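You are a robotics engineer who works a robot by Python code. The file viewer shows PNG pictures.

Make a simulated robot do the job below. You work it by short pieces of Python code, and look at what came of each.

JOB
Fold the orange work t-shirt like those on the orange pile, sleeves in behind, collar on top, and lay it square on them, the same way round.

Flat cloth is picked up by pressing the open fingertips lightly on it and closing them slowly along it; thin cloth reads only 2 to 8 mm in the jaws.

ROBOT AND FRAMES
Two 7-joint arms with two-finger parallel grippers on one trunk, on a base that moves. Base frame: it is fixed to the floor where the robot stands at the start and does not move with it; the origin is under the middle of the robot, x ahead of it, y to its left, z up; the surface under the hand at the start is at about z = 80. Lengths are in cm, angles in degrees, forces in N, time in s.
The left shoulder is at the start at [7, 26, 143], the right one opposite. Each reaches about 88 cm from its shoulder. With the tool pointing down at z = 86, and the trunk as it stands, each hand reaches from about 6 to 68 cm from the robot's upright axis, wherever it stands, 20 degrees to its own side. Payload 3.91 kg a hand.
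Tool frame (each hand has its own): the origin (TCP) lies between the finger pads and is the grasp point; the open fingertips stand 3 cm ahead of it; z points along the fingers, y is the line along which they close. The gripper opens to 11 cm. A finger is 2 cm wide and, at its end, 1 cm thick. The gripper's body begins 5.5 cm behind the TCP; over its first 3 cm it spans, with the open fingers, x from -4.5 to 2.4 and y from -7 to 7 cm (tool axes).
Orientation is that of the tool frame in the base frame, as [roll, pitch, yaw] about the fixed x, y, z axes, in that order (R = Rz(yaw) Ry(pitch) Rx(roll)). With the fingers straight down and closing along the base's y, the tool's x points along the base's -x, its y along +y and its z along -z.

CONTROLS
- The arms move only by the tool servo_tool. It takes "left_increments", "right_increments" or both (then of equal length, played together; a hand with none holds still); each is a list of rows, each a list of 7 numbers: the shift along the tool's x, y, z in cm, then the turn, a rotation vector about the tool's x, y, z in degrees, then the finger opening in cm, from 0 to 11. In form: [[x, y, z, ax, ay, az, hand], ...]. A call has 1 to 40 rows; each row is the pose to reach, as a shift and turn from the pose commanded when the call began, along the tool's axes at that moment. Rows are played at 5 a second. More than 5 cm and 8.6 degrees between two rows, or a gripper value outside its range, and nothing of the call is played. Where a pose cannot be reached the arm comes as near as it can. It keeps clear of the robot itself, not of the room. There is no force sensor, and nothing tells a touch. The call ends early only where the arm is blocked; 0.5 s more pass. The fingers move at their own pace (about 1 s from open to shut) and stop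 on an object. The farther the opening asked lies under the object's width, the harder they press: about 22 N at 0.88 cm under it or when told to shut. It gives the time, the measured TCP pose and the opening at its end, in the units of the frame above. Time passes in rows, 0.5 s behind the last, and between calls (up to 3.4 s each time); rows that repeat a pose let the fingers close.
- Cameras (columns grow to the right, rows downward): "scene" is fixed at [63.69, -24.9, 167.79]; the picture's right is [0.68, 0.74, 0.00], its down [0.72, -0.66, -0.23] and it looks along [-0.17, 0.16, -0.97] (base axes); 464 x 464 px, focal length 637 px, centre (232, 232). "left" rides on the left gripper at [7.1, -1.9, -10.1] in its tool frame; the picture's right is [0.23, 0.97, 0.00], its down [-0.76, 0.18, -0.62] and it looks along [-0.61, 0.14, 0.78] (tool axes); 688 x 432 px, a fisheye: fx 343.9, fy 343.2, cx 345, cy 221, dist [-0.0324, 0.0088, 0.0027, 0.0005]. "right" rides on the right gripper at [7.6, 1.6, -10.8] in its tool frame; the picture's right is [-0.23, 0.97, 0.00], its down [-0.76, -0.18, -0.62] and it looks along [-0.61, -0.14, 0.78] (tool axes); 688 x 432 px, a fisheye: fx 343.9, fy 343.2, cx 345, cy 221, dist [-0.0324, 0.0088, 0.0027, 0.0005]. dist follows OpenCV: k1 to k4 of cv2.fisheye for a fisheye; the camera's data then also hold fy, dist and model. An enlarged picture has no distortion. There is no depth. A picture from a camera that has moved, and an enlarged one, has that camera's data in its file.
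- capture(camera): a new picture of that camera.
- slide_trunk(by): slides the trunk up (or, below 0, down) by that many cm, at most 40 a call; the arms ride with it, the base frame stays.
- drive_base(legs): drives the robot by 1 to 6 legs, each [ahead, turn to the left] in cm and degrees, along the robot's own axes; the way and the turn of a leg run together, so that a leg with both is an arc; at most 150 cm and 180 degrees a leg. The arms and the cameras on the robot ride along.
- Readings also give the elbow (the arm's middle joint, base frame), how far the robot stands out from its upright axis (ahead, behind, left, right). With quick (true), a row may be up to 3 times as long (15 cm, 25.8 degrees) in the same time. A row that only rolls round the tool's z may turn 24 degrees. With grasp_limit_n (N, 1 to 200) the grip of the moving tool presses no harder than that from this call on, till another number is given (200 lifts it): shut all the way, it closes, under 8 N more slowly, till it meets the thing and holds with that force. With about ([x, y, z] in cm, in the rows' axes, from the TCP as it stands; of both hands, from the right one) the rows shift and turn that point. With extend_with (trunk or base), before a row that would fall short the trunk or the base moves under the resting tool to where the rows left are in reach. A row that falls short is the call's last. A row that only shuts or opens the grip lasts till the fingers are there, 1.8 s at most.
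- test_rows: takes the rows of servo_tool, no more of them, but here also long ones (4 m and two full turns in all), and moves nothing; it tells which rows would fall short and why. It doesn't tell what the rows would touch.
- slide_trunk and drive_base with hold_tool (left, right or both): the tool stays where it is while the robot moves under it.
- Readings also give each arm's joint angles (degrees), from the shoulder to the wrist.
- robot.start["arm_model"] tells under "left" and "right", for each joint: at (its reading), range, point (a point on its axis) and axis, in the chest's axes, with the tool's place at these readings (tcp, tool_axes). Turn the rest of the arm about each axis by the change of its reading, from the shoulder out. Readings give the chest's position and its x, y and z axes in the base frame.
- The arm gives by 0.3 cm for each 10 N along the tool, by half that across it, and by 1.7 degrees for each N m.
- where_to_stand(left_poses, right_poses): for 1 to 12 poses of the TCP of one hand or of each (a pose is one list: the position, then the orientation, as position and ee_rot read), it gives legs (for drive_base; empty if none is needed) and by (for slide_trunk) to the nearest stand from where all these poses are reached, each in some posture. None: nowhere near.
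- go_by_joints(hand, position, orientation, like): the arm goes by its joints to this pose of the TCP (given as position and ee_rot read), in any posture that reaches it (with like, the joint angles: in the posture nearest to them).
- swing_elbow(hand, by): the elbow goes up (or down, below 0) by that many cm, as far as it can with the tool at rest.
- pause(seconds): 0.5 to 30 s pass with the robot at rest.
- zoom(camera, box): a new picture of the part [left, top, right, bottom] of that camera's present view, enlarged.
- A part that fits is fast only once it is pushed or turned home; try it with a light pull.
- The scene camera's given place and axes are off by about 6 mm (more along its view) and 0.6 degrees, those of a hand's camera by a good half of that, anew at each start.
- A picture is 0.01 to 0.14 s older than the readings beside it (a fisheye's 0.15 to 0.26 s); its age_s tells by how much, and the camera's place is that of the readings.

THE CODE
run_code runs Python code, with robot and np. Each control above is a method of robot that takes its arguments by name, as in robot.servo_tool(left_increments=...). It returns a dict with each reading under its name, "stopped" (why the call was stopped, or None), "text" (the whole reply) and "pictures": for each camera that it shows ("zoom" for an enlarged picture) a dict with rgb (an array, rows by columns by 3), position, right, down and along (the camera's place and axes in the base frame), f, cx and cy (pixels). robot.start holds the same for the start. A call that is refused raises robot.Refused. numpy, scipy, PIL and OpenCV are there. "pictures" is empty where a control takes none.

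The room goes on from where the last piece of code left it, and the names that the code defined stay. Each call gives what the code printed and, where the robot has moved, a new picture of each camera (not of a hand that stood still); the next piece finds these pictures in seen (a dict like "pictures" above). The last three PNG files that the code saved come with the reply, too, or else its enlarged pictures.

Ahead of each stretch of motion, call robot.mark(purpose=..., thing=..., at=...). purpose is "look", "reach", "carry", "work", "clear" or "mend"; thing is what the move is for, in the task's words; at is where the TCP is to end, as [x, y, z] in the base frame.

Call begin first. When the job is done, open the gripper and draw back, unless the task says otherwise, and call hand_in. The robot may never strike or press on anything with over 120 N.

Request:
begin()

```text
The code runs in /workdir/runs/start0.
time: 0.0
left_position: [62.59, 6.84, 107.22]
left_ee_rot: [180.0, 0.0, 180.0]
left_width: 10.99
left_joint angles: [43.0, -12.8, -15.8, 66.2, 4.7, -110.8, 15.8]
left_elbow: [34.2, 16.8, 118.2]
right_position: [48.19, -36.92, 113.47]
right_ee_rot: [-180.0, 0.1, 180.0]
right_width: 10.99
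right_joint angles: [90.6, 52.4, -96.9, 107.3, -83.7, -1.7, 144.7]
right_elbow: [32.5, -54.1, 142.9]
trunk travel left (down, up): [-94.0, 0.0]
robot x, y, heading: [0.07, 0.07, -0.0]
stands out: [67.0, 28.0, 33.0, 61.0]
chest position: [0.03, -0.02, 142.99]
chest axes: [[1.0, 0.0, -0.0002], [0.0, 1.0, 0.0002], [0.0002, -0.0002, 1.0]]
at 0 s; pictures: scene, right, left
```

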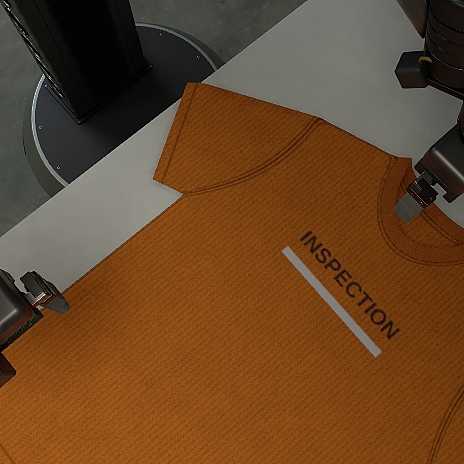

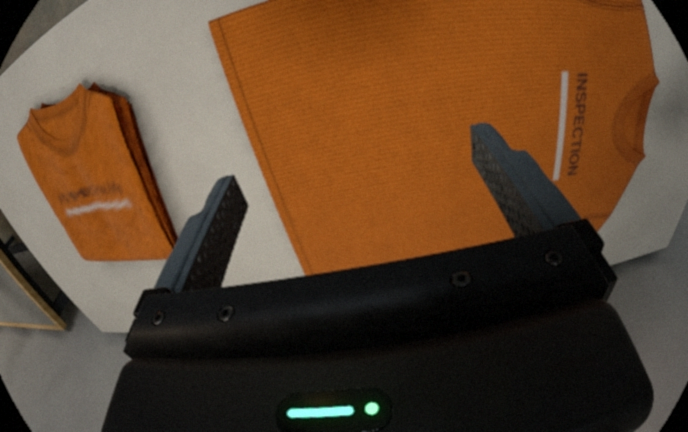

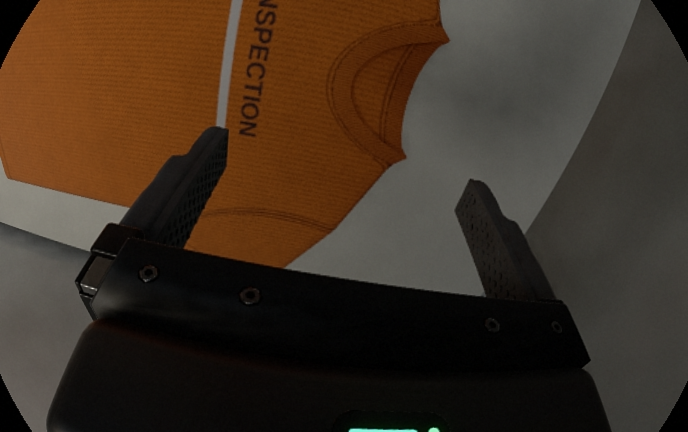

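```python
import cv2, numpy as np
from PIL import Image
print(robot.start.keys())
for k,p in robot.start['pictures'].items():
    print(k,{a:(b if a!='rgb' else b.shape) for a,b in p.items()})
print(robot.start['arm_model'])
print(robot.start['text'])
```

```text
dict_keys(['stopped', 'text', 'time', 'left_position', 'left_ee_rot', 'left_width', 'left_joint angles', 'left_elbow', 'right_position', 'right_ee_rot', 'right_width', 'right_joint angles', 'right_elbow', 'trunk travel left (down, up)', 'robot x, y, heading', 'stands out', 'chest position', 'chest axes', 'pictures', 'arm_model'])
scene {'position': array([ 63.69, -24.9 , 167.79]), 'right': array([0.6769, 0.7361, 0.    ]), 'down': array([ 0.7157, -0.6581, -0.234 ]), 'along': array([-0.1722,  0.1584, -0.9722]), 'f': 637.4, 'cx': 232.0, 'cy': 232.0, 'age_s': 0.071, 'rgb': (464, 464, 3)}
right {'position': array([ 40.58, -35.47, 124.17]), 'right': array([ 2.271e-01,  9.738e-01, -3.000e-04]), 'down': array([ 0.7602, -0.1771,  0.6251]), 'along': array([ 0.6087, -0.1422, -0.7806]), 'f': 343.9, 'cx': 345.0, 'cy': 221.0, 'fy': 343.2, 'dist': array([-0.0324,  0.0088,  0.0027,  0.0005]), 'model': 'fisheye', 'age_s': 0.239, 'rgb': (432, 688, 3)}
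left {'position': array([ 55.39,   4.99, 117.27]), 'right': array([-2.276e-01,  9.738e-01,  2.000e-04]), 'down': array([0.7618, 0.178 , 0.6229]), 'along': array([ 0.6065,  0.1419, -0.7823]), 'f': 343.9, 'cx': 345.0, 'cy': 221.0, 'fy': 343.2, 'dist': array([-0.0324,  0.0088,  0.0027,  0.0005]), 'model': 'fisheye', 'age_s': 0.171, 'rgb': (432, 688, 3)}
{'left': {'at': [43.04, -12.8, -15.76, 66.17, 4.7, -110.76, 15.77], 'range': [[-66.0, 170.0], [-23.0, 147.0], [-147.0, 147.0], [2.0, 144.0], [-84.0, 84.0], [-115.0, 115.0], [-172.0, 172.0]], 'point': [[6.97, 18.81, 0.0], [6.97, 26.04, 0.0], [14.53, 23.53, -8.09], [34.21, 16.84, -24.79], [55.57, 8.84, -19.49], [62.55, 6.87, -16.74], [62.55, 6.88, -22.24]], 'axis': [[0.0, -1.0, 0.0002], [0.7308, 0.0001, 0.6826], [-0.6656, 0.2216, 0.7126], [-0.344, -0.9385, -0.0295], [-0.3413, 0.0958, 0.9351], [-0.2712, -0.9625, -0.0004], [-0.0002, -0.0004, 1.0]], 'slides': [False, False, False, False, False, False, False], 'tcp': [62.55, 6.88, -35.74], 'tool_axes': [[-1.0, -0.0007, -0.0002], [-0.0007, 1.0, 0.0004], [0.0002, 0.0004, -1.0]]}, 'right': {'at': [90.55, 52.39, -96.93, 107.25, -83.66, -1.66, 144.73], 'range': [[-66.0, 170.0], [-23.0, 147.0], [-147.0, 147.0], [2.0, 144.0], [-84.0, 84.0], [-115.0, 115.0], [-172.0, 172.0]], 'point': [[6.97, -18.75, 0.01], [6.97, -25.99, 0.01], [13.9, -34.98, 0.08], [32.51, -54.09, -0.1], [48.29, -37.0, -2.74], [48.12, -36.87, -10.49], [48.13, -36.87, -15.99]], 'axis': [[0.0, -1.0, 0.0002], [0.0099, -0.0002, -1.0], [0.6102, -0.7922, 0.0062], [0.0858, 0.0738, 0.9936], [0.8164, -0.5769, -0.0276], [0.5771, 0.8167, 0.0006], [0.0014, -0.0003, -1.0]], 'slides': [False, False, False, False, False, False, False], 'tcp': [48.15, -36.87, -29.49], 'tool_axes': [[-1.0, -0.0003, -0.0014], [-0.0003, 1.0, -0.0003], [0.0014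, -0.0003, -1.0]]}}
time: 0.0
left_position: [62.59, 6.84, 107.22]
left_ee_rot: [180.0, 0.0, 180.0]
left_width: 10.99
left_joint angles: [43.0, -12.8, -15.8, 66.2, 4.7, -110.8, 15.8]
left_elbow: [34.2, 16.8, 118.2]
right_position: [48.19, -36.92, 113.47]
right_ee_rot: [-180.0, 0.1, 180.0]
right_width: 10.99
right_joint angles: [90.6, 52.4, -96.9, 107.3, -83.7, -1.7, 144.7]
right_elbow: [32.5, -54.1, 142.9]
trunk travel left (down, up): [-94.0, 0.0]
robot x, y, heading: [0.07, 0.07, -0.0]
stands out: [67.0, 28.0, 33.0, 61.0]
chest position: [0.03, -0.02, 142.99]
chest axes: [[1.0, 0.0, -0.0002], [0.0, 1.0, 0.0002], [0.0002, -0.0002, 1.0]]
at 0 s; pictures: none, as the robot has not moved
```

```python
def proj(p,P):
    P=np.asarray(P,float); d=P-p['position']
    x=d@p['right']; y=d@p['down']; z=d@p['along']
    if p.get('model')=='fisheye':
        r=np.hypot(x,y); th=np.arctan2(r,z); k=p['dist']
        td=th*(1+k[0]*th**2+k[1]*th**4+k[2]*th**6+k[3]*th**8)
        s=td/np.maximum(r,1e-9)
        return np.stack([p['cx']+p['f']*x*s,p['cy']+p['fy']*y*s],-1)
    z=np.where(z>1e-6,z,1e-6)
    return np.stack([p['cx']+p['f']*x/z,p['cy']+p.get('fy',p['f'])*y/z],-1)
def ray(p,u,v):
    a=(u-p['cx'])/p['f']; b=(v-p['cy'])/p.get('fy',p['f'])
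    if p.get('model')=='fisheye':
        td=np.hypot(a,b); th=td; k=p['dist']
        for _ in range(30):
            th=td/(1+k[0]*th**2+k[1]*th**4+k[2]*th**6+k[3]*th**8)
        s=np.sin(th)/max(td,1e-9)
        d=a*s*p['right']+b*s*p['down']+np.cos(th)*p['along']
    else:
        d=a*p['right']+b*p['down']+p['along']
    return d/np.linalg.norm(d)
def hit(p,u,v,z=80):
    d=ray(p,u,v); return p['position']+d*(z-p['position'][2])/d[2]
def tri(obs):
    A=np.zeros((3,3));b=np.zeros(3)
    for p,u,v in obs:
        d=ray(p,u,v);M=np.eye(3)-np.outer(d,d);A+=M;b+=M@p['position']
    X=np.linalg.solve(A,b)
    return X,[np.round(proj(p,X)-[u,v],1) for p,u,v in obs]
def ortho(p,xr=(10,120),yr=(-110,50),z=80,s=6,grid=10,gain=1.0):
    # up = +x, left = +y
    xs=xr[1]-np.arange(int((xr[1]-xr[0])*s))/s; ys=yr[1]-np.arange(int((yr[1]-yr[0])*s))/s
    X,Y=np.meshgrid(xs,ys,indexing='ij')
    uv=proj(p,np.stack([X,Y,np.full_like(X,z)],-1)).astype(np.float32)
    im=cv2.remap(np.ascontiguousarray(p['rgb']),uv[...,0],uv[...,1],cv2.INTER_CUBIC)
    im=np.clip(im.astype(float)*gain,0,255).astype(np.uint8)
    if grid:
        ov=im.copy()
        for x in range(int(np.ceil(xr[0]/grid))*grid,int(xr[1])+1,grid):
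            r=int(round((xr[1]-x)*s)); cv2.line(ov,(0,r),(im.shape[1],r),(0,255,255),1)
        for y in range(int(np.ceil(yr[0]/grid))*grid,int(yr[1])+1,grid):
            c=int(round((yr[1]-y)*s)); cv2.line(ov,(c,0),(c,im.shape[0]),(0,255,255),1)
        im=cv2.addWeighted(ov,0.3,im,0.7,0)
        for x in range(int(np.ceil(xr[0]/grid))*grid,int(xr[1])+1,grid):
            r=int(round((xr[1]-x)*s)); cv2.putText(im,str(x),(2,r-2),0,0.4,(0,255,255),1)
        for y in range(int(np.ceil(yr[0]/grid))*grid,int(yr[1])+1,grid):
            c=int(round((yr[1]-y)*s)); cv2.putText(im,str(y),(c+2,12),0,0.4,(0,255,255),1)
    return im
def save(n,im): Image.fromarray(im).save(n)
S0=robot.start['pictures']
for k in S0: save(f'o_{k}.png',ortho(S0[k],gain=1.5 if k!='right' else 1.1))
```

```text
at 0 s; pictures: o_scene.png, o_right.png, o_left.png
```

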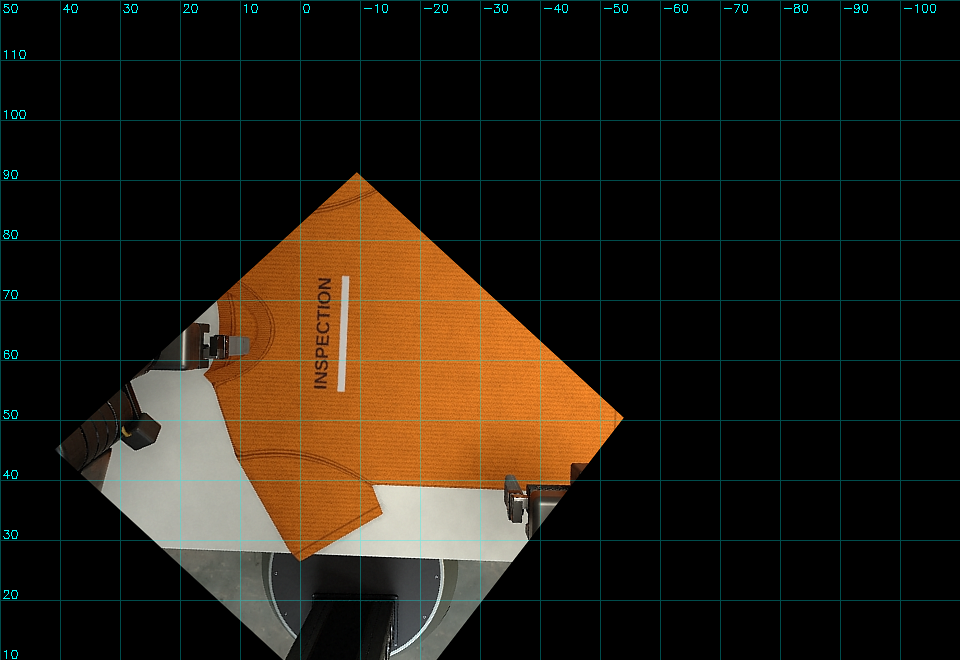

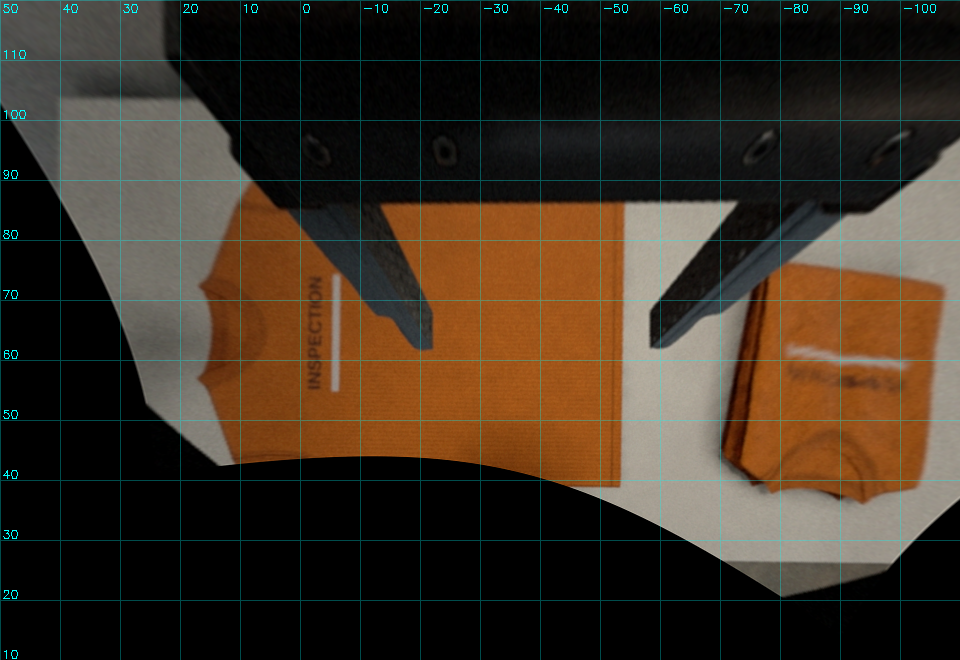

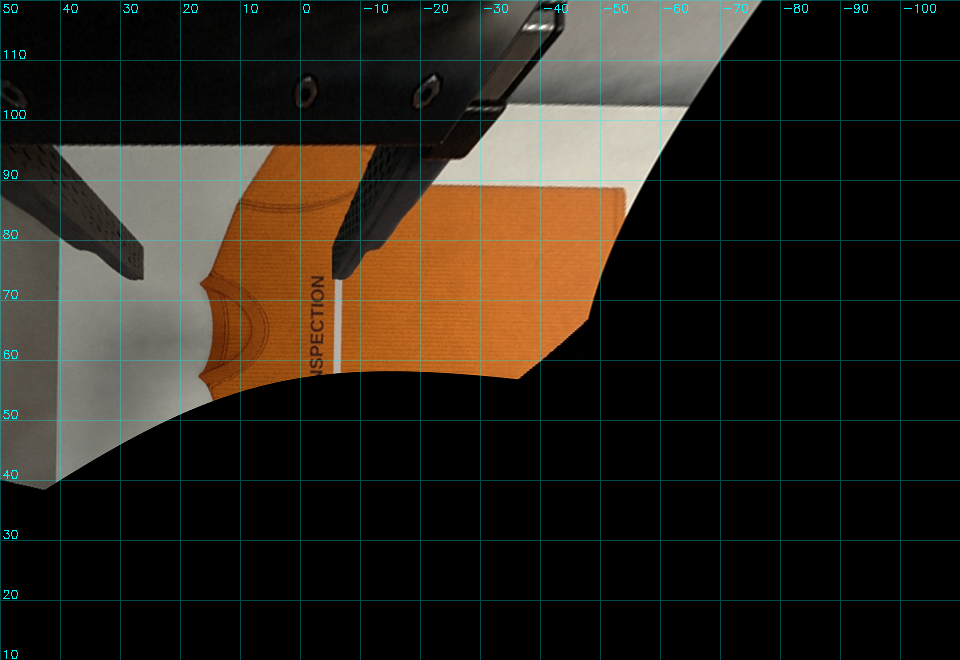

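```python
z1=robot.zoom(camera='right',box=[0,70,210,280])['pictures']['zoom']
z2=robot.zoom(camera='left',box=[310,0,490,180])['pictures']['zoom']
z3=robot.zoom(camera='scene',box=[130,60,330,260])['pictures']['zoom']
print({a:(b if a!='rgb' else b.shape) for a,b in z1.items()})
```

```text
{'position': array([ 40.58, -35.47, 124.17]), 'right': array([ 2.271e-01,  9.738e-01, -3.000e-04]), 'down': array([ 0.7602, -0.1771,  0.6251]), 'along': array([ 0.6087, -0.1422, -0.7806]), 'f': 470.1, 'cx': 884.9, 'cy': 470.4, 'age_s': 0.239, 'rgb': (688, 688, 3)}
at 0 s; pictures: 002_zoom.png, 003_zoom.png, 004_zoom.png
```

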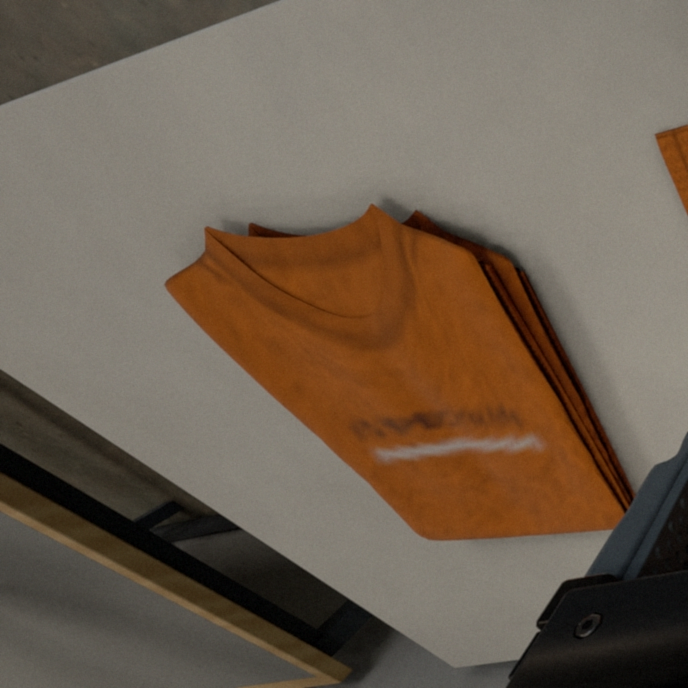

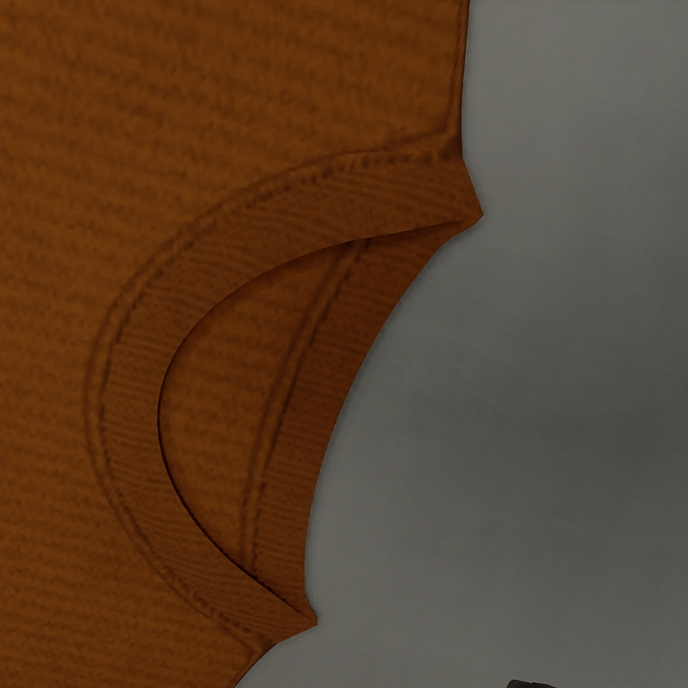

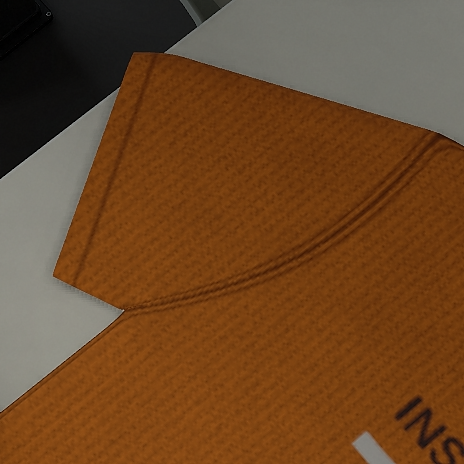

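```python
pts={'tipR':(206,227),'tipL':(372,204),'shR':(165,285),'shL':(472,251),'botR':(428,539),'botL':(618,527),'barR':(376,456),'barL':(541,442),'lowtipL':(416,210),'lowtipR':(250,223),'lowshL':(514,262)}
for z in (80,82,83,84,85,86):
    H={k:hit(z1,*v,z) for k,v in pts.items()}
    print(z,'bar',np.linalg.norm(H['barR']-H['barL']).round(1),'tips',np.linalg.norm(H['tipR']-H['tipL']).round(1),'sh',np.linalg.norm(H['shR']-H['shL']).round(1),{k:tuple(np.round(v[:2],1)) for k,v in H.items()})
save('a.png',ortho(z1,xr=(25,85),yr=(-115,-55),z=83,s=14,grid=5,gain=1.3))
z4=robot.zoom(camera='right',box=[60,70,170,180])['pictures']['zoom']
save('b.png',np.clip(z4['rgb']*1.6,0,255).astype(np.uint8))
z5=robot.zoom(camera='right',box=[500,0,688,200])['pictures']['zoom']
save('c.png',ortho(z5,xr=(35,95),yr=(-30,30),z=80,s=14,grid=5,gain=1.3))
```

```text
80 bar 20.4 tips 15.4 sh 29.8 {'tipR': (np.float64(36.1), np.float64(-93.8)), 'tipL': (np.float64(37.9), np.float64(-78.5)), 'shR': (np.float64(38.9), np.float64(-102.7)), 'shL': (np.float64(42.8), np.float64(-73.2)), 'botR': (np.float64(72.6), np.float64(-106.9)), 'botL': (np.float64(76.4), np.float64(-80.3)), 'barR': (np.float64(59.3), np.float64(-101.3)), 'barL': (np.float64(62.0), np.float64(-81.0)), 'lowtipL': (np.float64(39.1), np.float64(-75.3)), 'lowtipR': (np.float64(36.7), np.float64(-89.8)), 'lowshL': (np.float64(44.4), np.float64(-70.2))}
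82 bar 19.5 tips 14.7 sh 28.5 {'tipR': (np.float64(36.3), np.float64(-91.1)), 'tipL': (np.float64(38.0), np.float64(-76.5)), 'shR': (np.float64(39.0), np.float64(-99.7)), 'shL': (np.float64(42.7), np.float64(-71.5)), 'botR': (np.float64(71.1), np.float64(-103.7)), 'botL': (np.float64(74.7), np.float64(-78.3)), 'barR': (np.float64(58.5), np.float64(-98.3)), 'barL': (np.float64(61.0), np.float64(-79.0)), 'lowtipL': (np.float64(39.1), np.float64(-73.5)), 'lowtipR': (np.float64(36.9), np.float64(-87.3)), 'lowshL': (np.float64(44.3), np.float64(-68.6))}
83 bar 19.0 tips 14.4 sh 27.8 {'tipR': (np.float64(36.4), np.float64(-89.8)), 'tipL': (np.float64(38.0), np.float64(-75.5)), 'shR': (np.float64(39.0), np.float64(-98.2)), 'shL': (np.float64(42.7), np.float64(-70.6)), 'botR': (np.float64(70.4), np.float64(-102.1)), 'botL': (np.float64(73.9), np.float64(-77.3)), 'barR': (np.float64(58.1), np.float64(-96.8)), 'barL': (np.float64(60.5), np.float64(-77.9)), 'lowtipL': (np.float64(39.2), np.float64(-72.6)), 'lowtipR': (np.float64(36.9), np.float64(-86.1)), 'lowshL': (np.float64(44.2), np.float64(-67.9))}
84 bar 18.6 tips 14.0 sh 27.1 {'tipR': (np.float64(36.5), np.float64(-88.5)), 'tipL': (np.float64(38.1), np.float64(-74.6)), 'shR': (np.float64(39.1), np.float64(-96.6)), 'shL': (np.float64(42.6), np.float64(-69.7)), 'botR': (np.float64(69.7), np.float64(-100.4)), 'botL': (np.float64(73.1), np.float64(-76.3)), 'barR': (np.float64(57.6), np.float64(-95.3)), 'barL': (np.float64(60.1), np.float64(-76.9)), 'lowtipL': (np.float64(39.2), np.float64(-71.7)), 'lowtipR': (np.float64(37.0), np.float64(-84.9)), 'lowshL': (np.float64(44.1), np.float64(-67.1))}
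85 bar 18.1 tips 13.7 sh 26.5 {'tipR': (np.float64(36.6), np.float64(-87.2)), 'tipL': (np.float64(38.2), np.float64(-73.6)), 'shR': (np.float64(39.1), np.float64(-95.1)), 'shL': (np.float64(42.6), np.float64(-68.9)), 'botR': (np.float64(68.9), np.float64(-98.8)), 'botL': (np.float64(72.3), np.float64(-75.3)), 'barR': (np.float64(57.2), np.float64(-93.8)), 'barL': (np.float64(59.6), np.float64(-75.9)), 'lowtipL': (np.float64(39.2), np.float64(-70.8)), 'lowtipR': (np.float64(37.1), np.float64(-83.6)), 'lowshL': (np.float64(44.0), np.float64(-66.3))}
86 bar 17.6 tips 13.3 sh 25.8 {'tipR': (np.float64(36.7), np.float64(-85.8)), 'tipL': (np.float64(38.2), np.float64(-72.6)), 'shR': (np.float64(39.1), np.float64(-93.6)), 'shL': (np.float64(42.5), np.float64(-68.0)), 'botR': (np.float64(68.2), np.float64(-97.2)), 'botL': (np.float64(71.5), np.float64(-74.2)), 'barR': (np.float64(56.8), np.float64(-92.3)), 'barL': (np.float64(59.1), np.float64(-74.8)), 'lowtipL': (np.float64(39.3), np.float64(-69.9)), 'lowtipR': (np.float64(37.2), np.float64(-82.4)), 'lowshL': (np.float64(43.9), np.float64(-65.5))}
at 0 s; pictures: a.png, b.png, c.png
```

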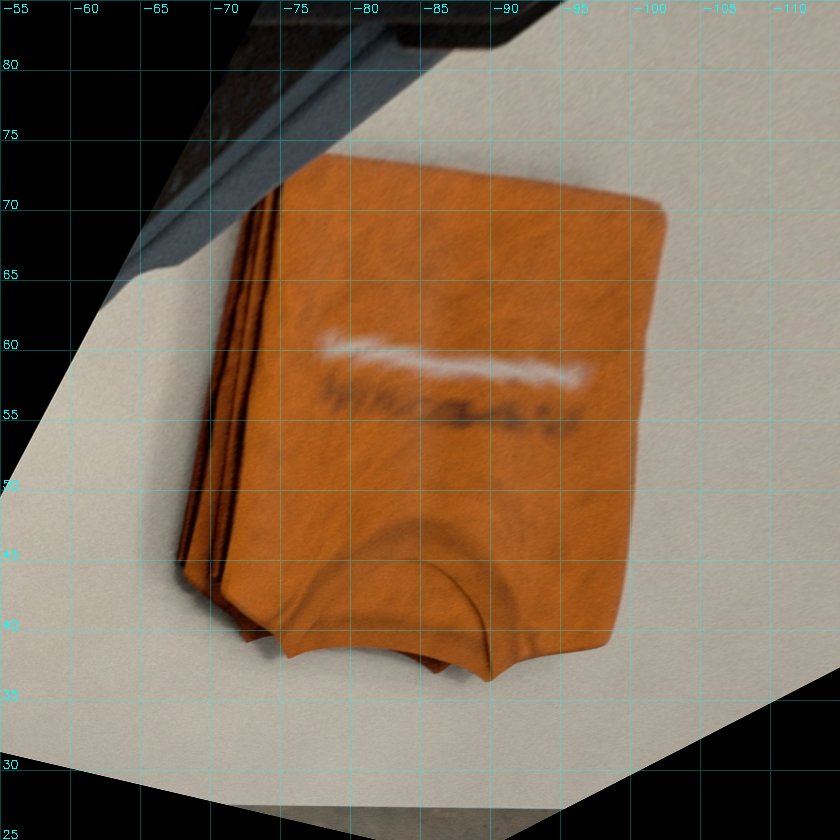

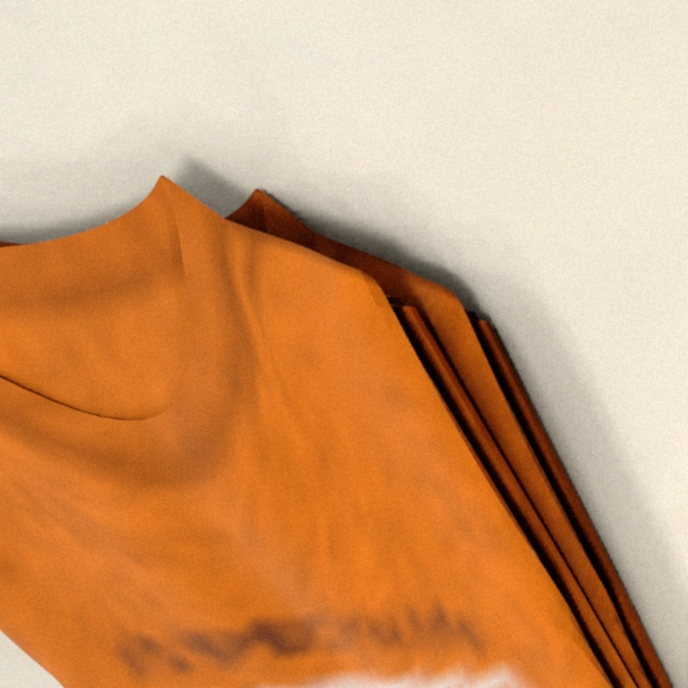

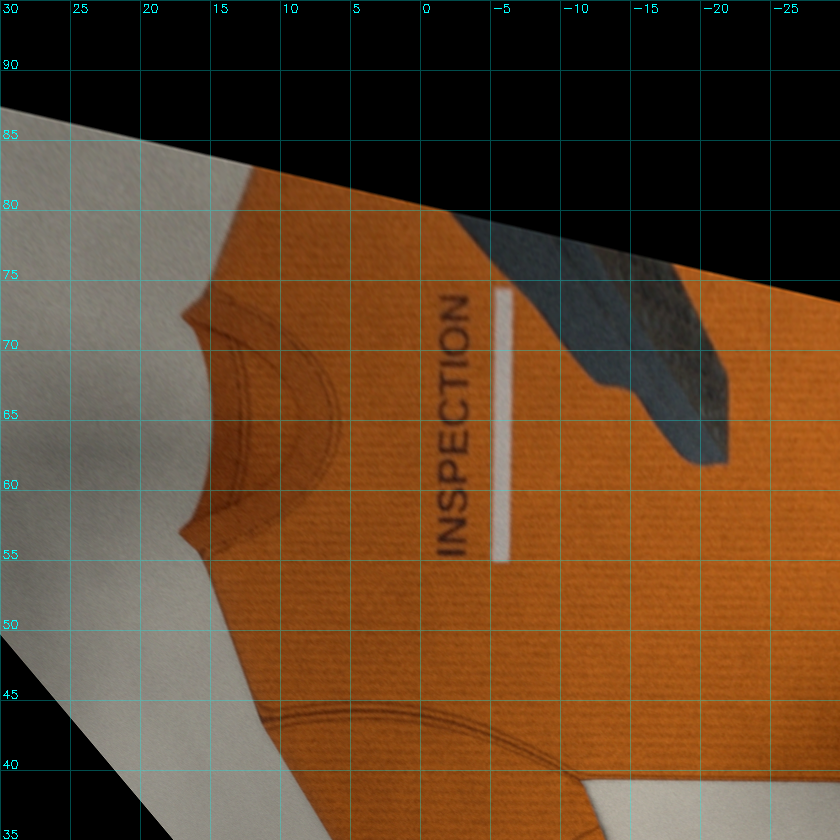

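```python
import time
from scipy.spatial.transform import Rotation as Rot
# table edges seen in the enlarged picture
for uv in [(0,104),(275,0),(0,368),(455,667),(510,660)]: print(uv,hit(z1,*uv,80).round(1))
zs=robot.zoom(camera='scene',box=[0,0,260,260])['pictures']['zoom']
save('a.png',np.clip(zs['rgb']*2.0,0,255).astype(np.uint8))
zr=robot.zoom(camera='right',box=[0,200,230,430])['pictures']['zoom']
save('b.png',np.clip(zr['rgb']*1.8,0,255).astype(np.uint8))
zl=robot.zoom(camera='left',box=[0,120,300,420])['pictures']['zoom']
save('c.png',np.clip(zl['rgb']*2.2,0,255).astype(np.uint8))
print(robot.where_to_stand(left_poses=[[73.5,-79,85,180,0,173-90]],right_poses=[[70.5,-101,85,180,0,-97]])['text'])
print(robot.where_to_stand(left_poses=[[50,11,83,180,0,90]],right_poses=[[50,-51,83,180,0,-90]])['text'])
```

```text
(0, 104) [ 26.2 -99.5  80. ]
(275, 0) [ 26.5 -74.1  80. ]
(0, 368) [  41.3 -128.8   80. ]
(455, 667) [ 101.8 -129.7   80. ]
(510, 660) [ 102.  -118.3   80. ]
legs: [[0.0, -68.2], [80.78, 0.0], [0.0, 68.2]]
by: -10.0
legs: []
by: -20.0
at 0 s; pictures: scene, a.png, b.png, c.png
```

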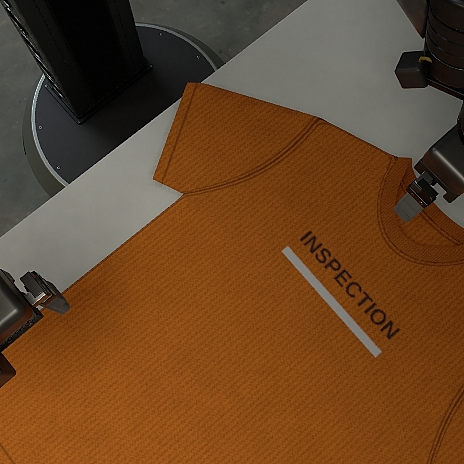

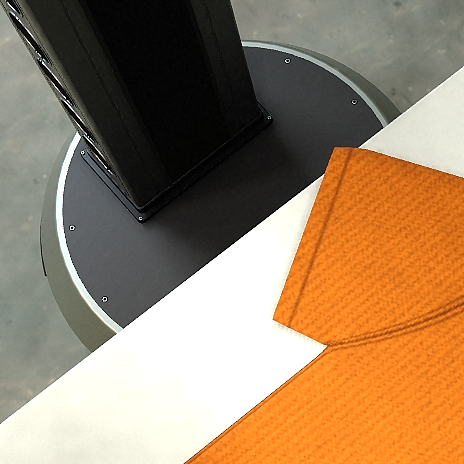

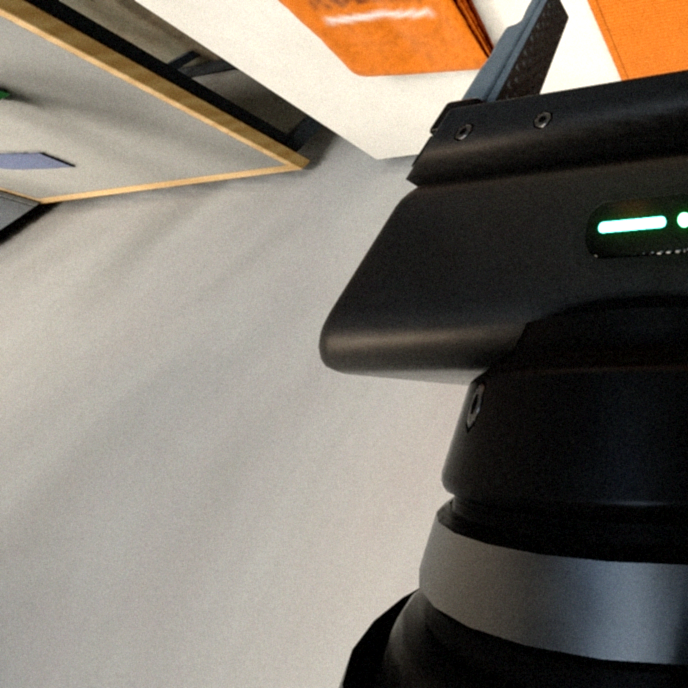

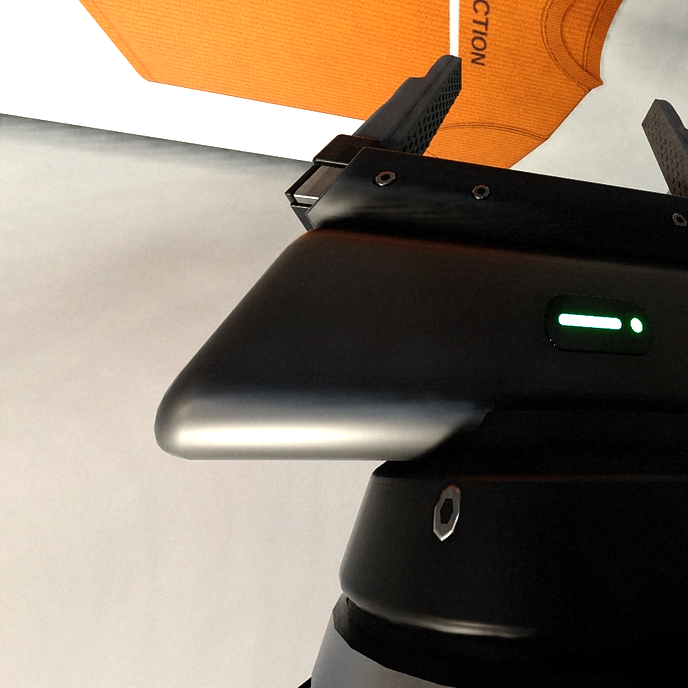

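```python
zA=robot.zoom(camera='scene',box=[260,150,464,390])['pictures']['zoom']
zB=robot.zoom(camera='left',box=[200,0,480,240])['pictures']['zoom']
zC=robot.zoom(camera='right',box=[520,0,688,200])['pictures']['zoom']
save('a.png',np.clip(zA['rgb']*1.5,0,255).astype(np.uint8));save('b.png',np.clip(zB['rgb']*1.8,0,255).astype(np.uint8));save('c.png',np.clip(zC['rgb']*1.3,0,255).astype(np.uint8))
```

```text
at 0 s; pictures: a.png, b.png, c.png
```

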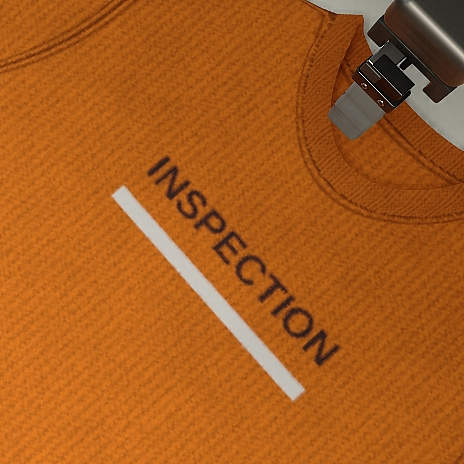

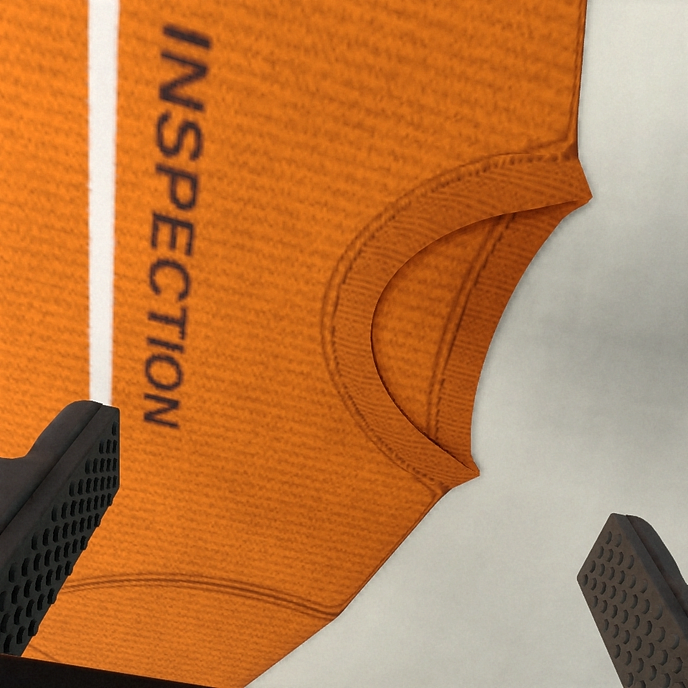

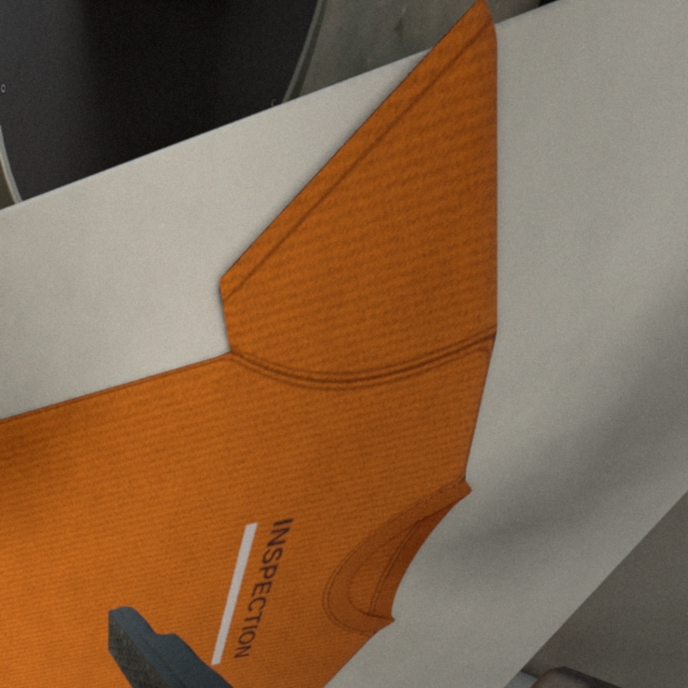

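```python
print('I top', tri([(zA,159,168),(zB,187,38),(zC,283,522)]))
print('I top LR', tri([(zB,187,38),(zC,283,522)]))
print('N end', tri([(zA,330,357),(zB,161,425),(zC,241,656)]))
print('N end LR', tri([(zB,161,425),(zC,241,656)]))
print('tip near', tri([(zB,592,197),(zC,471,489)]))
print('tip far', tri([(zB,480,474),(zC,394,622)]))
for n,p,uv in [('armpit near',zC,(230,351)),('sleeve low',zC,(219,283)),('shoulder',zC,(496,333)),('bar n',zC,(251,524)),('bar f',zC,(216,662)),('bar n',zA,(117,190)),('bar f',zA,(300,396)),('sh far',zB,(342,613)),('hem far',zl,(146,80)),('hem near',S0['right'],(209,21)),('tipn',zB,(592,197)),('tipf',zB,(480,474))]:
    print(n,hit(p,*uv,80.2).round(2))
AM=robot.start['arm_model']
def fk(side,q,full=False):
    m=AM[side]; R=np.eye(3); t=np.zeros(3); pts=[];axs=[]
    for i in range(7):
        a=np.array(m['axis'][i]);a=a/np.linalg.norm(a);p=np.array(m['point'][i])
        pts.append(R@p+t);axs.append(R@a)
        Ri=Rot.from_rotvec(a*np.radians(q[i]-m['at'][i])).as_matrix()
        t=R@(p-Ri@p)+t;R=R@Ri
    P=R@np.array(m['tcp'])+t; T=R@np.array(m['tool_axes']).T
    return (P,T,np.array(pts),np.array(axs)) if full else (P,T)
for s in ('left','right'):
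    P,T,pts,axs=fk(s,AM[s]['at'],True)
    print(s,[np.linalg.norm(pts[i+1]-pts[i]).round(1) for i in range(6)],np.linalg.norm(pts[3]-pts[1]).round(1),np.linalg.norm(pts[5]-pts[3]).round(1))
    P,T,pts,axs=fk(s,[0,0,0,0,0,0,0],True);print(P.round(1),pts.round(1),axs.round(2))
```

```text
I top (array([55.72000752, -2.71707334, 80.04401068]), [array([ 5.9, -6.4]), array([-5.8, -7.2]), array([-5.4,  2.6])])
I top LR (array([55.70935905, -2.36560509, 80.192459  ]), [array([ 1.9, -5.3]), array([-1.1,  2. ])])
N end (array([73.76400956, -3.12378221, 80.17170995]), [array([ 9.5, -8.7]), array([-6.8, -5.2]), array([-4.6,  1.3])])
N end LR (array([73.73774187, -2.62879564, 80.34901026]), [array([ 1. , -2.6]), array([-0.2,  1.1])])
tip near (array([57.12907901, 17.35510968, 79.69451419]), [array([ 4.3, -5.6]), array([-2.9,  3. ])])
tip far (array([72.65908957, 16.85628899, 80.2707905 ]), [array([ 0.4, -0.7]), array([-0.2,  0.3])])
armpit near [ 39.29 -11.59  80.2 ]
sleeve low [ 34.86 -13.41  80.2 ]
shoulder [43.47 11.17 80.2 ]
bar n [54.89 -5.9  80.2 ]
bar f [73.92 -5.98 80.2 ]
bar n [54.9  -6.79 80.2 ]
bar f [74.2  -7.55 80.2 ]
sh far [85.77 10.87 80.2 ]
hem far [ 88.54 -53.48  80.2 ]
hem near [ 38.9  -52.97  80.2 ]
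tipn [57.37 17.09 80.2 ]
tipf [72.74 16.87 80.2 ]
left [np.float64(7.2), np.float64(11.4), np.float64(26.7), np.float64(23.4), np.float64(7.8), np.float64(5.5)] 38.0 31.1
[  7.   26.  -87.8] [[  7.   18.8   0. ]
 [  7.   26.   -0. ]
 [  7.   26.  -11.4]
 [ 10.1  26.  -37.8]
 [  7.   26.  -61. ]
 [  7.   26.  -68.8]
 [  7.   26.  -74.3]] [[ 0. -1.  0.]
 [ 1. -0.  0.]
 [-0.  0.  1.]
 [-0. -1.  0.]
 [ 1.  0.  0.]
 [ 0. -1.  0.]
 [-0.  0.  1.]]
right [np.float64(7.2), np.float64(11.4), np.float64(26.7), np.float64(23.4), np.float64(7.8), np.float64(5.5)] 38.0 25.5
[  7.  -26.  -87.8] [[  7.  -18.8   0. ]
 [  7.  -26.    0. ]
 [  7.  -26.  -11.3]
 [ 10.1 -26.  -37.8]
 [  7.  -26.  -61. ]
 [  7.  -26.  -68.8]
 [  7.  -26.  -74.3]] [[ 0. -1.  0.]
 [-1. -0. -0.]
 [ 0. -0. -1.]
 [ 0. -1.  0.]
 [-1. -0. -0.]
 [ 0. -1.  0.]
 [ 0. -0. -1.]]
at 0 s; pictures: none, as the robot has not moved
```

```python
from scipy.spatial.transform import Slerp
from scipy.optimize import least_squares
def RE(e): return Rot.from_euler('xyz',e,degrees=True).as_matrix()
def Rz(a): return Rot.from_euler('z',a,degrees=True).as_matrix()
def Ry(a): return Rot.from_euler('y',a,degrees=True).as_matrix()
def Rx(a): return Rot.from_euler('x',a,degrees=True).as_matrix()
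def ori(yaw,fwd=0): return Ry(-fwd)@RE([180,0,yaw])   # fwd>0: fingers lean toward +x
last=robot.start
CMD={s:(np.array(last[s+'_position'],float),RE(last[s+'_ee_rot']),11.0) for s in('left','right')}
def torows(side,poses):
    p0,R0,_=CMD[side]
    return [[*map(float,R0.T@(np.array(p)-p0)),*map(float,Rot.from_matrix(R0.T@R).as_rotvec(degrees=True)),float(w)] for p,R,w in poses]
def tip2tcp(tip,R): return np.array(tip,float)-3*R[:,2]
def mk(side,x,z,fwd,w):
    y,yaw,dx={'left':(11,90,0.4),'right':(-51.1,-90,-0.4)}[side]
    R=ori(yaw,fwd); return (tip2tcp([x+dx,y,z],R),R,w)
seq=[(50,90,0,6),(50,80,0,6),(51,95,10,0),(52,115,25,0),(50,132,35,0),(60,118,35,0),(72,106,35,0),(60,93,35,0),(47,81.5,35,0),(40,95,30,3)]
r=robot.test_rows(left_increments=torows('left',[mk('left',*a) for a in seq]),right_increments=torows('right',[mk('right',*a) for a in seq]))
print(r['text'])
def ik(side,P,R,q0,chest=(0,0,143),head=0,wq=0.002):
    Pc=Rz(-head)@(np.array(P)-np.array(chest));Rc=Rz(-head)@R
    rg=np.array(AM[side]['range']);q0=np.clip(q0,rg[:,0]+.1,rg[:,1]-.1);mid=rg.mean(1);h=(rg[:,1]-rg[:,0])/2
    def f(q):
        p,T=fk(side,q)
        return np.r_[p-Pc,20*Rot.from_matrix(T@Rc.T).as_rotvec(),wq*(q-q0),0.3*((q-mid)/h)**5]
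    s=least_squares(f,q0,bounds=(rg[:,0],rg[:,1]),xtol=1e-4,ftol=1e-4)
    return s.x,np.linalg.norm(s.fun[:6])
for cz in (143,130):
  for s in('left','right'):
    q=np.array(AM[s]['at'])
    for a in seq:
        P,R,_=mk(s,*a);q,e=ik(s,P,R,q,(0,0,cz));print(cz,s,a,q.round(0),round(e,2),(fk(s,q,True)[2][3]+[0,0,cz]).round(0))
```

```text
left hand would fall short: row 1, 2, 3, 4, 5, 6, 7, 8 (row 1: the arm would meet the robot's body; short by 16.3 cm and 77.0 degrees; another posture of the arm reaches the last pose; with extend_with the robot looks for a place from which the rows are in reach)
143 left (50, 90, 0, 6) [  18.   -8.  -13.   84.  -15. -103.  -61.] 0.01 [ 21.  20. 108.]
143 left (50, 80, 0, 6) [ 20.  -4. -18.  63. -20. -83. -52.] 0.0 [ 23.  23. 109.]
143 left (51, 95, 10, 0) [  16.   -3.  -21.   97.   -4. -103.  -65.] 0.01 [ 20.  23. 108.]
143 left (52, 115, 25, 0) [  25.    0.  -27.  122.    0. -115.  -63.] 2.79 [ 25.  25. 110.]
143 left (50, 132, 35, 0) [  98.   23. -121.  144.   84. -115.  -46.] 7.01 [ 43.  38. 147.]
143 left (60, 118, 35, 0) [  46.   11.  -52.  111.   42. -114.  -78.] 0.01 [ 35.  31. 118.]
143 left (72, 106, 35, 0) [ 38.  -4. -25.  76.  12. -80. -77.] 0.0 [ 32.  22. 115.]
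143 left (60, 93, 35, 0) [ 20.   5. -38.  88.  17. -71. -68.] 0.0 [ 22.  28. 108.]
143 left (47, 81.5, 35, 0) [  6.  11. -53.  87.  31. -57. -65.] 0.0 [ 13.  31. 106.]
143 left (40, 95, 30, 3) [ 26.  28. -80. 121.  16. -93. -24.] 0.01 [ 23.  41. 112.]
143 right (50, 90, 0, 6) [  70.   52. -109.   68.  -54.    1.   19.] 0.0 [ 31. -54. 133.]
143 right (50, 80, 0, 6) [  55.   40. -101.   43.  -48.    5.    7.] 0.0 [ 32. -48. 125.]
143 right (51, 95, 10, 0) [ 66.  62. -93.  83. -55. -11.  18.] 0.0 [ 26. -58. 135.]
143 right (52, 115, 25, 0) [ 93.  77. -95. 109. -66. -13.  29.] 0.0 [ 19. -62. 143.]
143 right (50, 132, 35, 0) [ 138.   81. -114.  118.  -79.   -3.   37.] 0.01 [ 14. -63. 149.]
143 right (60, 118, 35, 0) [ 100.   72. -105.  101.  -53.  -14.   25.] 0.0 [ 22. -61. 145.]
143 right (72, 106, 35, 0) [ 79.  51. -98.  63. -38.  -6.  11.] 0.0 [ 32. -54. 137.]
143 right (60, 93, 35, 0) [ 56.  61. -94.  79. -19. -16.   7.] 0.0 [ 25. -57. 131.]
143 right (47, 81.5, 35, 0) [ 33.  61. -92.  79.   5. -18.  -0.] 0.0 [ 18. -58. 125.]
143 right (40, 95, 30, 3) [ 35.  83. -86. 112. -11. -28.   5.] 0.0 [ 12. -63. 137.]
130 left (50, 90, 0, 6) [  20.   -7.  -18.  101.    0. -115.  -71.] 3.39 [23. 21. 96.]
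130 left (50, 80, 0, 6) [  19.   -5.  -22.   88.    9. -108.  -76.] 0.01 [22. 22. 95.]
130 left (51, 95, 10, 0) [  21.   -4.  -21.  111.    0. -115.  -68.] 3.34 [23. 22. 96.]
130 left (52, 115, 25, 0) [  32.   -4.  -22.  128.   -1. -115.  -67.] 8.84 [ 30.  22. 100.]
130 left (50, 132, 35, 0) [  49.   -5.  -23.  133.    2. -115.  -68.] 13.6 [ 37.  22. 108.]
130 left (60, 118, 35, 0) [  45.   -4.  -22.  115.    0. -115.  -68.] 4.41 [ 36.  22. 105.]
130 left (72, 106, 35, 0) [ 47.  -4. -21.  85.   4. -98. -72.] 0.0 [ 37.  22. 107.]
130 left (60, 93, 35, 0) [ 27.   7. -36. 104.   8. -94. -61.] 0.0 [26. 29. 97.]
130 left (47, 81.5, 35, 0) [ 26.  25. -74. 112.  19. -85. -34.] 0.0 [23. 40. 99.]
130 left (40, 95, 30, 3) [  65.   22. -117.  138.   59. -115.  -30.] 0.06 [ 39.  37. 113.]
130 right (50, 90, 0, 6) [  91.   59. -115.   85.  -66.    2.   26.] 0.0 [ 29. -57. 129.]
130 right (50, 80, 0, 6) [  73.   54. -106.   73.  -58.   -1.   19.] 0.0 [ 30. -55. 122.]
130 right (51, 95, 10, 0) [  94.   67. -109.   96.  -66.   -5.   28.] 0.0 [ 25. -60. 130.]
130 right (52, 115, 25, 0) [ 134.   72. -121.  109.  -76.    1.   35.] 0.01 [ 18. -61. 139.]
130 right (50, 132, 35, 0) [ 163.   68. -129.  107.  -83.   12.   35.] 0.01 [ 14. -60. 145.]
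130 right (60, 118, 35, 0) [ 127.   68. -116.   99.  -66.   -3.   31.] 0.0 [ 21. -60. 139.]
130 right (72, 106, 35, 0) [  97.   54. -104.   70.  -51.   -4.   17.] 0.0 [ 32. -55. 132.]
130 right (60, 93, 35, 0) [ 76.  69. -97.  94. -36. -19.  16.] 0.0 [ 23. -60. 126.]
130 right (47, 81.5, 35, 0) [ 49.  77. -97. 103.  -8. -26.   5.] 0.0 [ 16. -62. 122.]
130 right (40, 95, 30, 3) [ 55.  95. -82. 127. -37. -26.  19.] 0.0 [  7. -64. 130.]
at 0 s; pictures: scene
```

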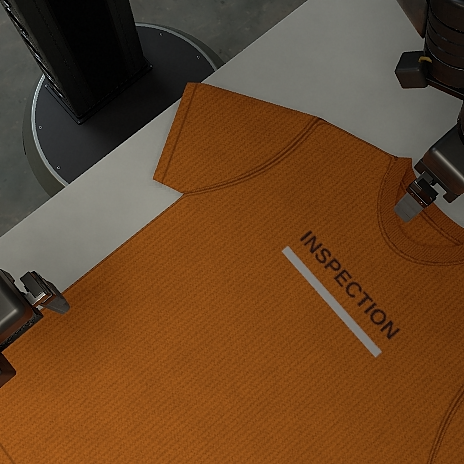

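```python
seq=[(50,92,0,6),(50,80,0,6),(52,95,12,0),(53,115,35,0),(50,132,55,0),(60,118,45,0),(72,106,35,0),(60,93,35,0),(47,81.5,35,0),(40,95,30,3)]
for q0 in ([60,30,-90,90,60,-60,-30],[70,45,-110,90,70,-50,-20]):
    q=np.array(q0,float)
    for a in seq:
        P,R,_=mk('left',*a);q,e=ik('left',P,R,q);print(a,q.round(0),round(e,2),(fk('left',q,True)[2][3]+[0,0,143]).round(0))
    print()
```

```text
(50, 92, 0, 6) [  21.   -2.  -30.   86.   30. -107.  -89.] 0.01 [ 23.  23. 109.]
(50, 80, 0, 6) [ 18.  -7. -18.  64.   9. -84. -80.] 0.0 [ 21.  20. 108.]
(52, 95, 12, 0) [  18.   -0.  -29.   96.   13. -101.  -74.] 0.0 [ 21.  24. 108.]
(53, 115, 35, 0) [  29.    7.  -38.  124.    5. -115.  -57.] 0.02 [ 28.  29. 111.]
(50, 132, 55, 0) [  26.  -23.   -5.  144.  -45. -115.  -57.] 3.08 [ 25.  11. 113.]
(60, 118, 45, 0) [  30.    1.  -24.  116.  -22. -104.  -45.] 0.01 [ 29.  25. 112.]
(72, 106, 35, 0) [ 41.   2. -26.  75. -23. -79. -42.] 0.0 [ 34.  26. 116.]
(60, 93, 35, 0) [ 26.  13. -47.  88.  -9. -72. -34.] 0.0 [ 25.  33. 110.]
(47, 81.5, 35, 0) [ 19.  20. -73.  88.  22. -63. -36.] 0.0 [ 20.  36. 109.]
(40, 95, 30, 3) [ 26.  28. -80. 121.  15. -93. -24.] 0.0 [ 23.  41. 112.]

(50, 92, 0, 6) [  22.   -2.  -32.   85.   34. -107.  -92.] 0.01 [ 23.  23. 109.]
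(50, 80, 0, 6) [ 18.  -8. -18.  64.  11. -84. -82.] 0.0 [ 21.  20. 108.]
(52, 95, 12, 0) [  18.   -0.  -29.   96.   14. -101.  -75.] 0.0 [ 21.  24. 108.]
(53, 115, 35, 0) [  29.    7.  -38.  124.    6. -115.  -57.] 0.02 [ 28.  29. 111.]
(50, 132, 55, 0) [  26.  -23.   -5.  144.  -45. -115.  -57.] 3.08 [ 25.  11. 113.]
(60, 118, 45, 0) [  30.    1.  -24.  116.  -22. -104.  -45.] 0.01 [ 29.  25. 112.]
(72, 106, 35, 0) [ 41.   2. -26.  75. -23. -79. -42.] 0.0 [ 34.  26. 116.]
(60, 93, 35, 0) [ 26.  13. -47.  88.  -9. -72. -34.] 0.0 [ 25.  33. 110.]
(47, 81.5, 35, 0) [ 19.  20. -73.  88.  22. -63. -36.] 0.0 [ 20.  36. 109.]
(40, 95, 30, 3) [ 26.  28. -80. 121.  15. -93. -24.] 0.0 [ 23.  41. 112.]
at 0 s; pictures: none, as the robot has not moved
```

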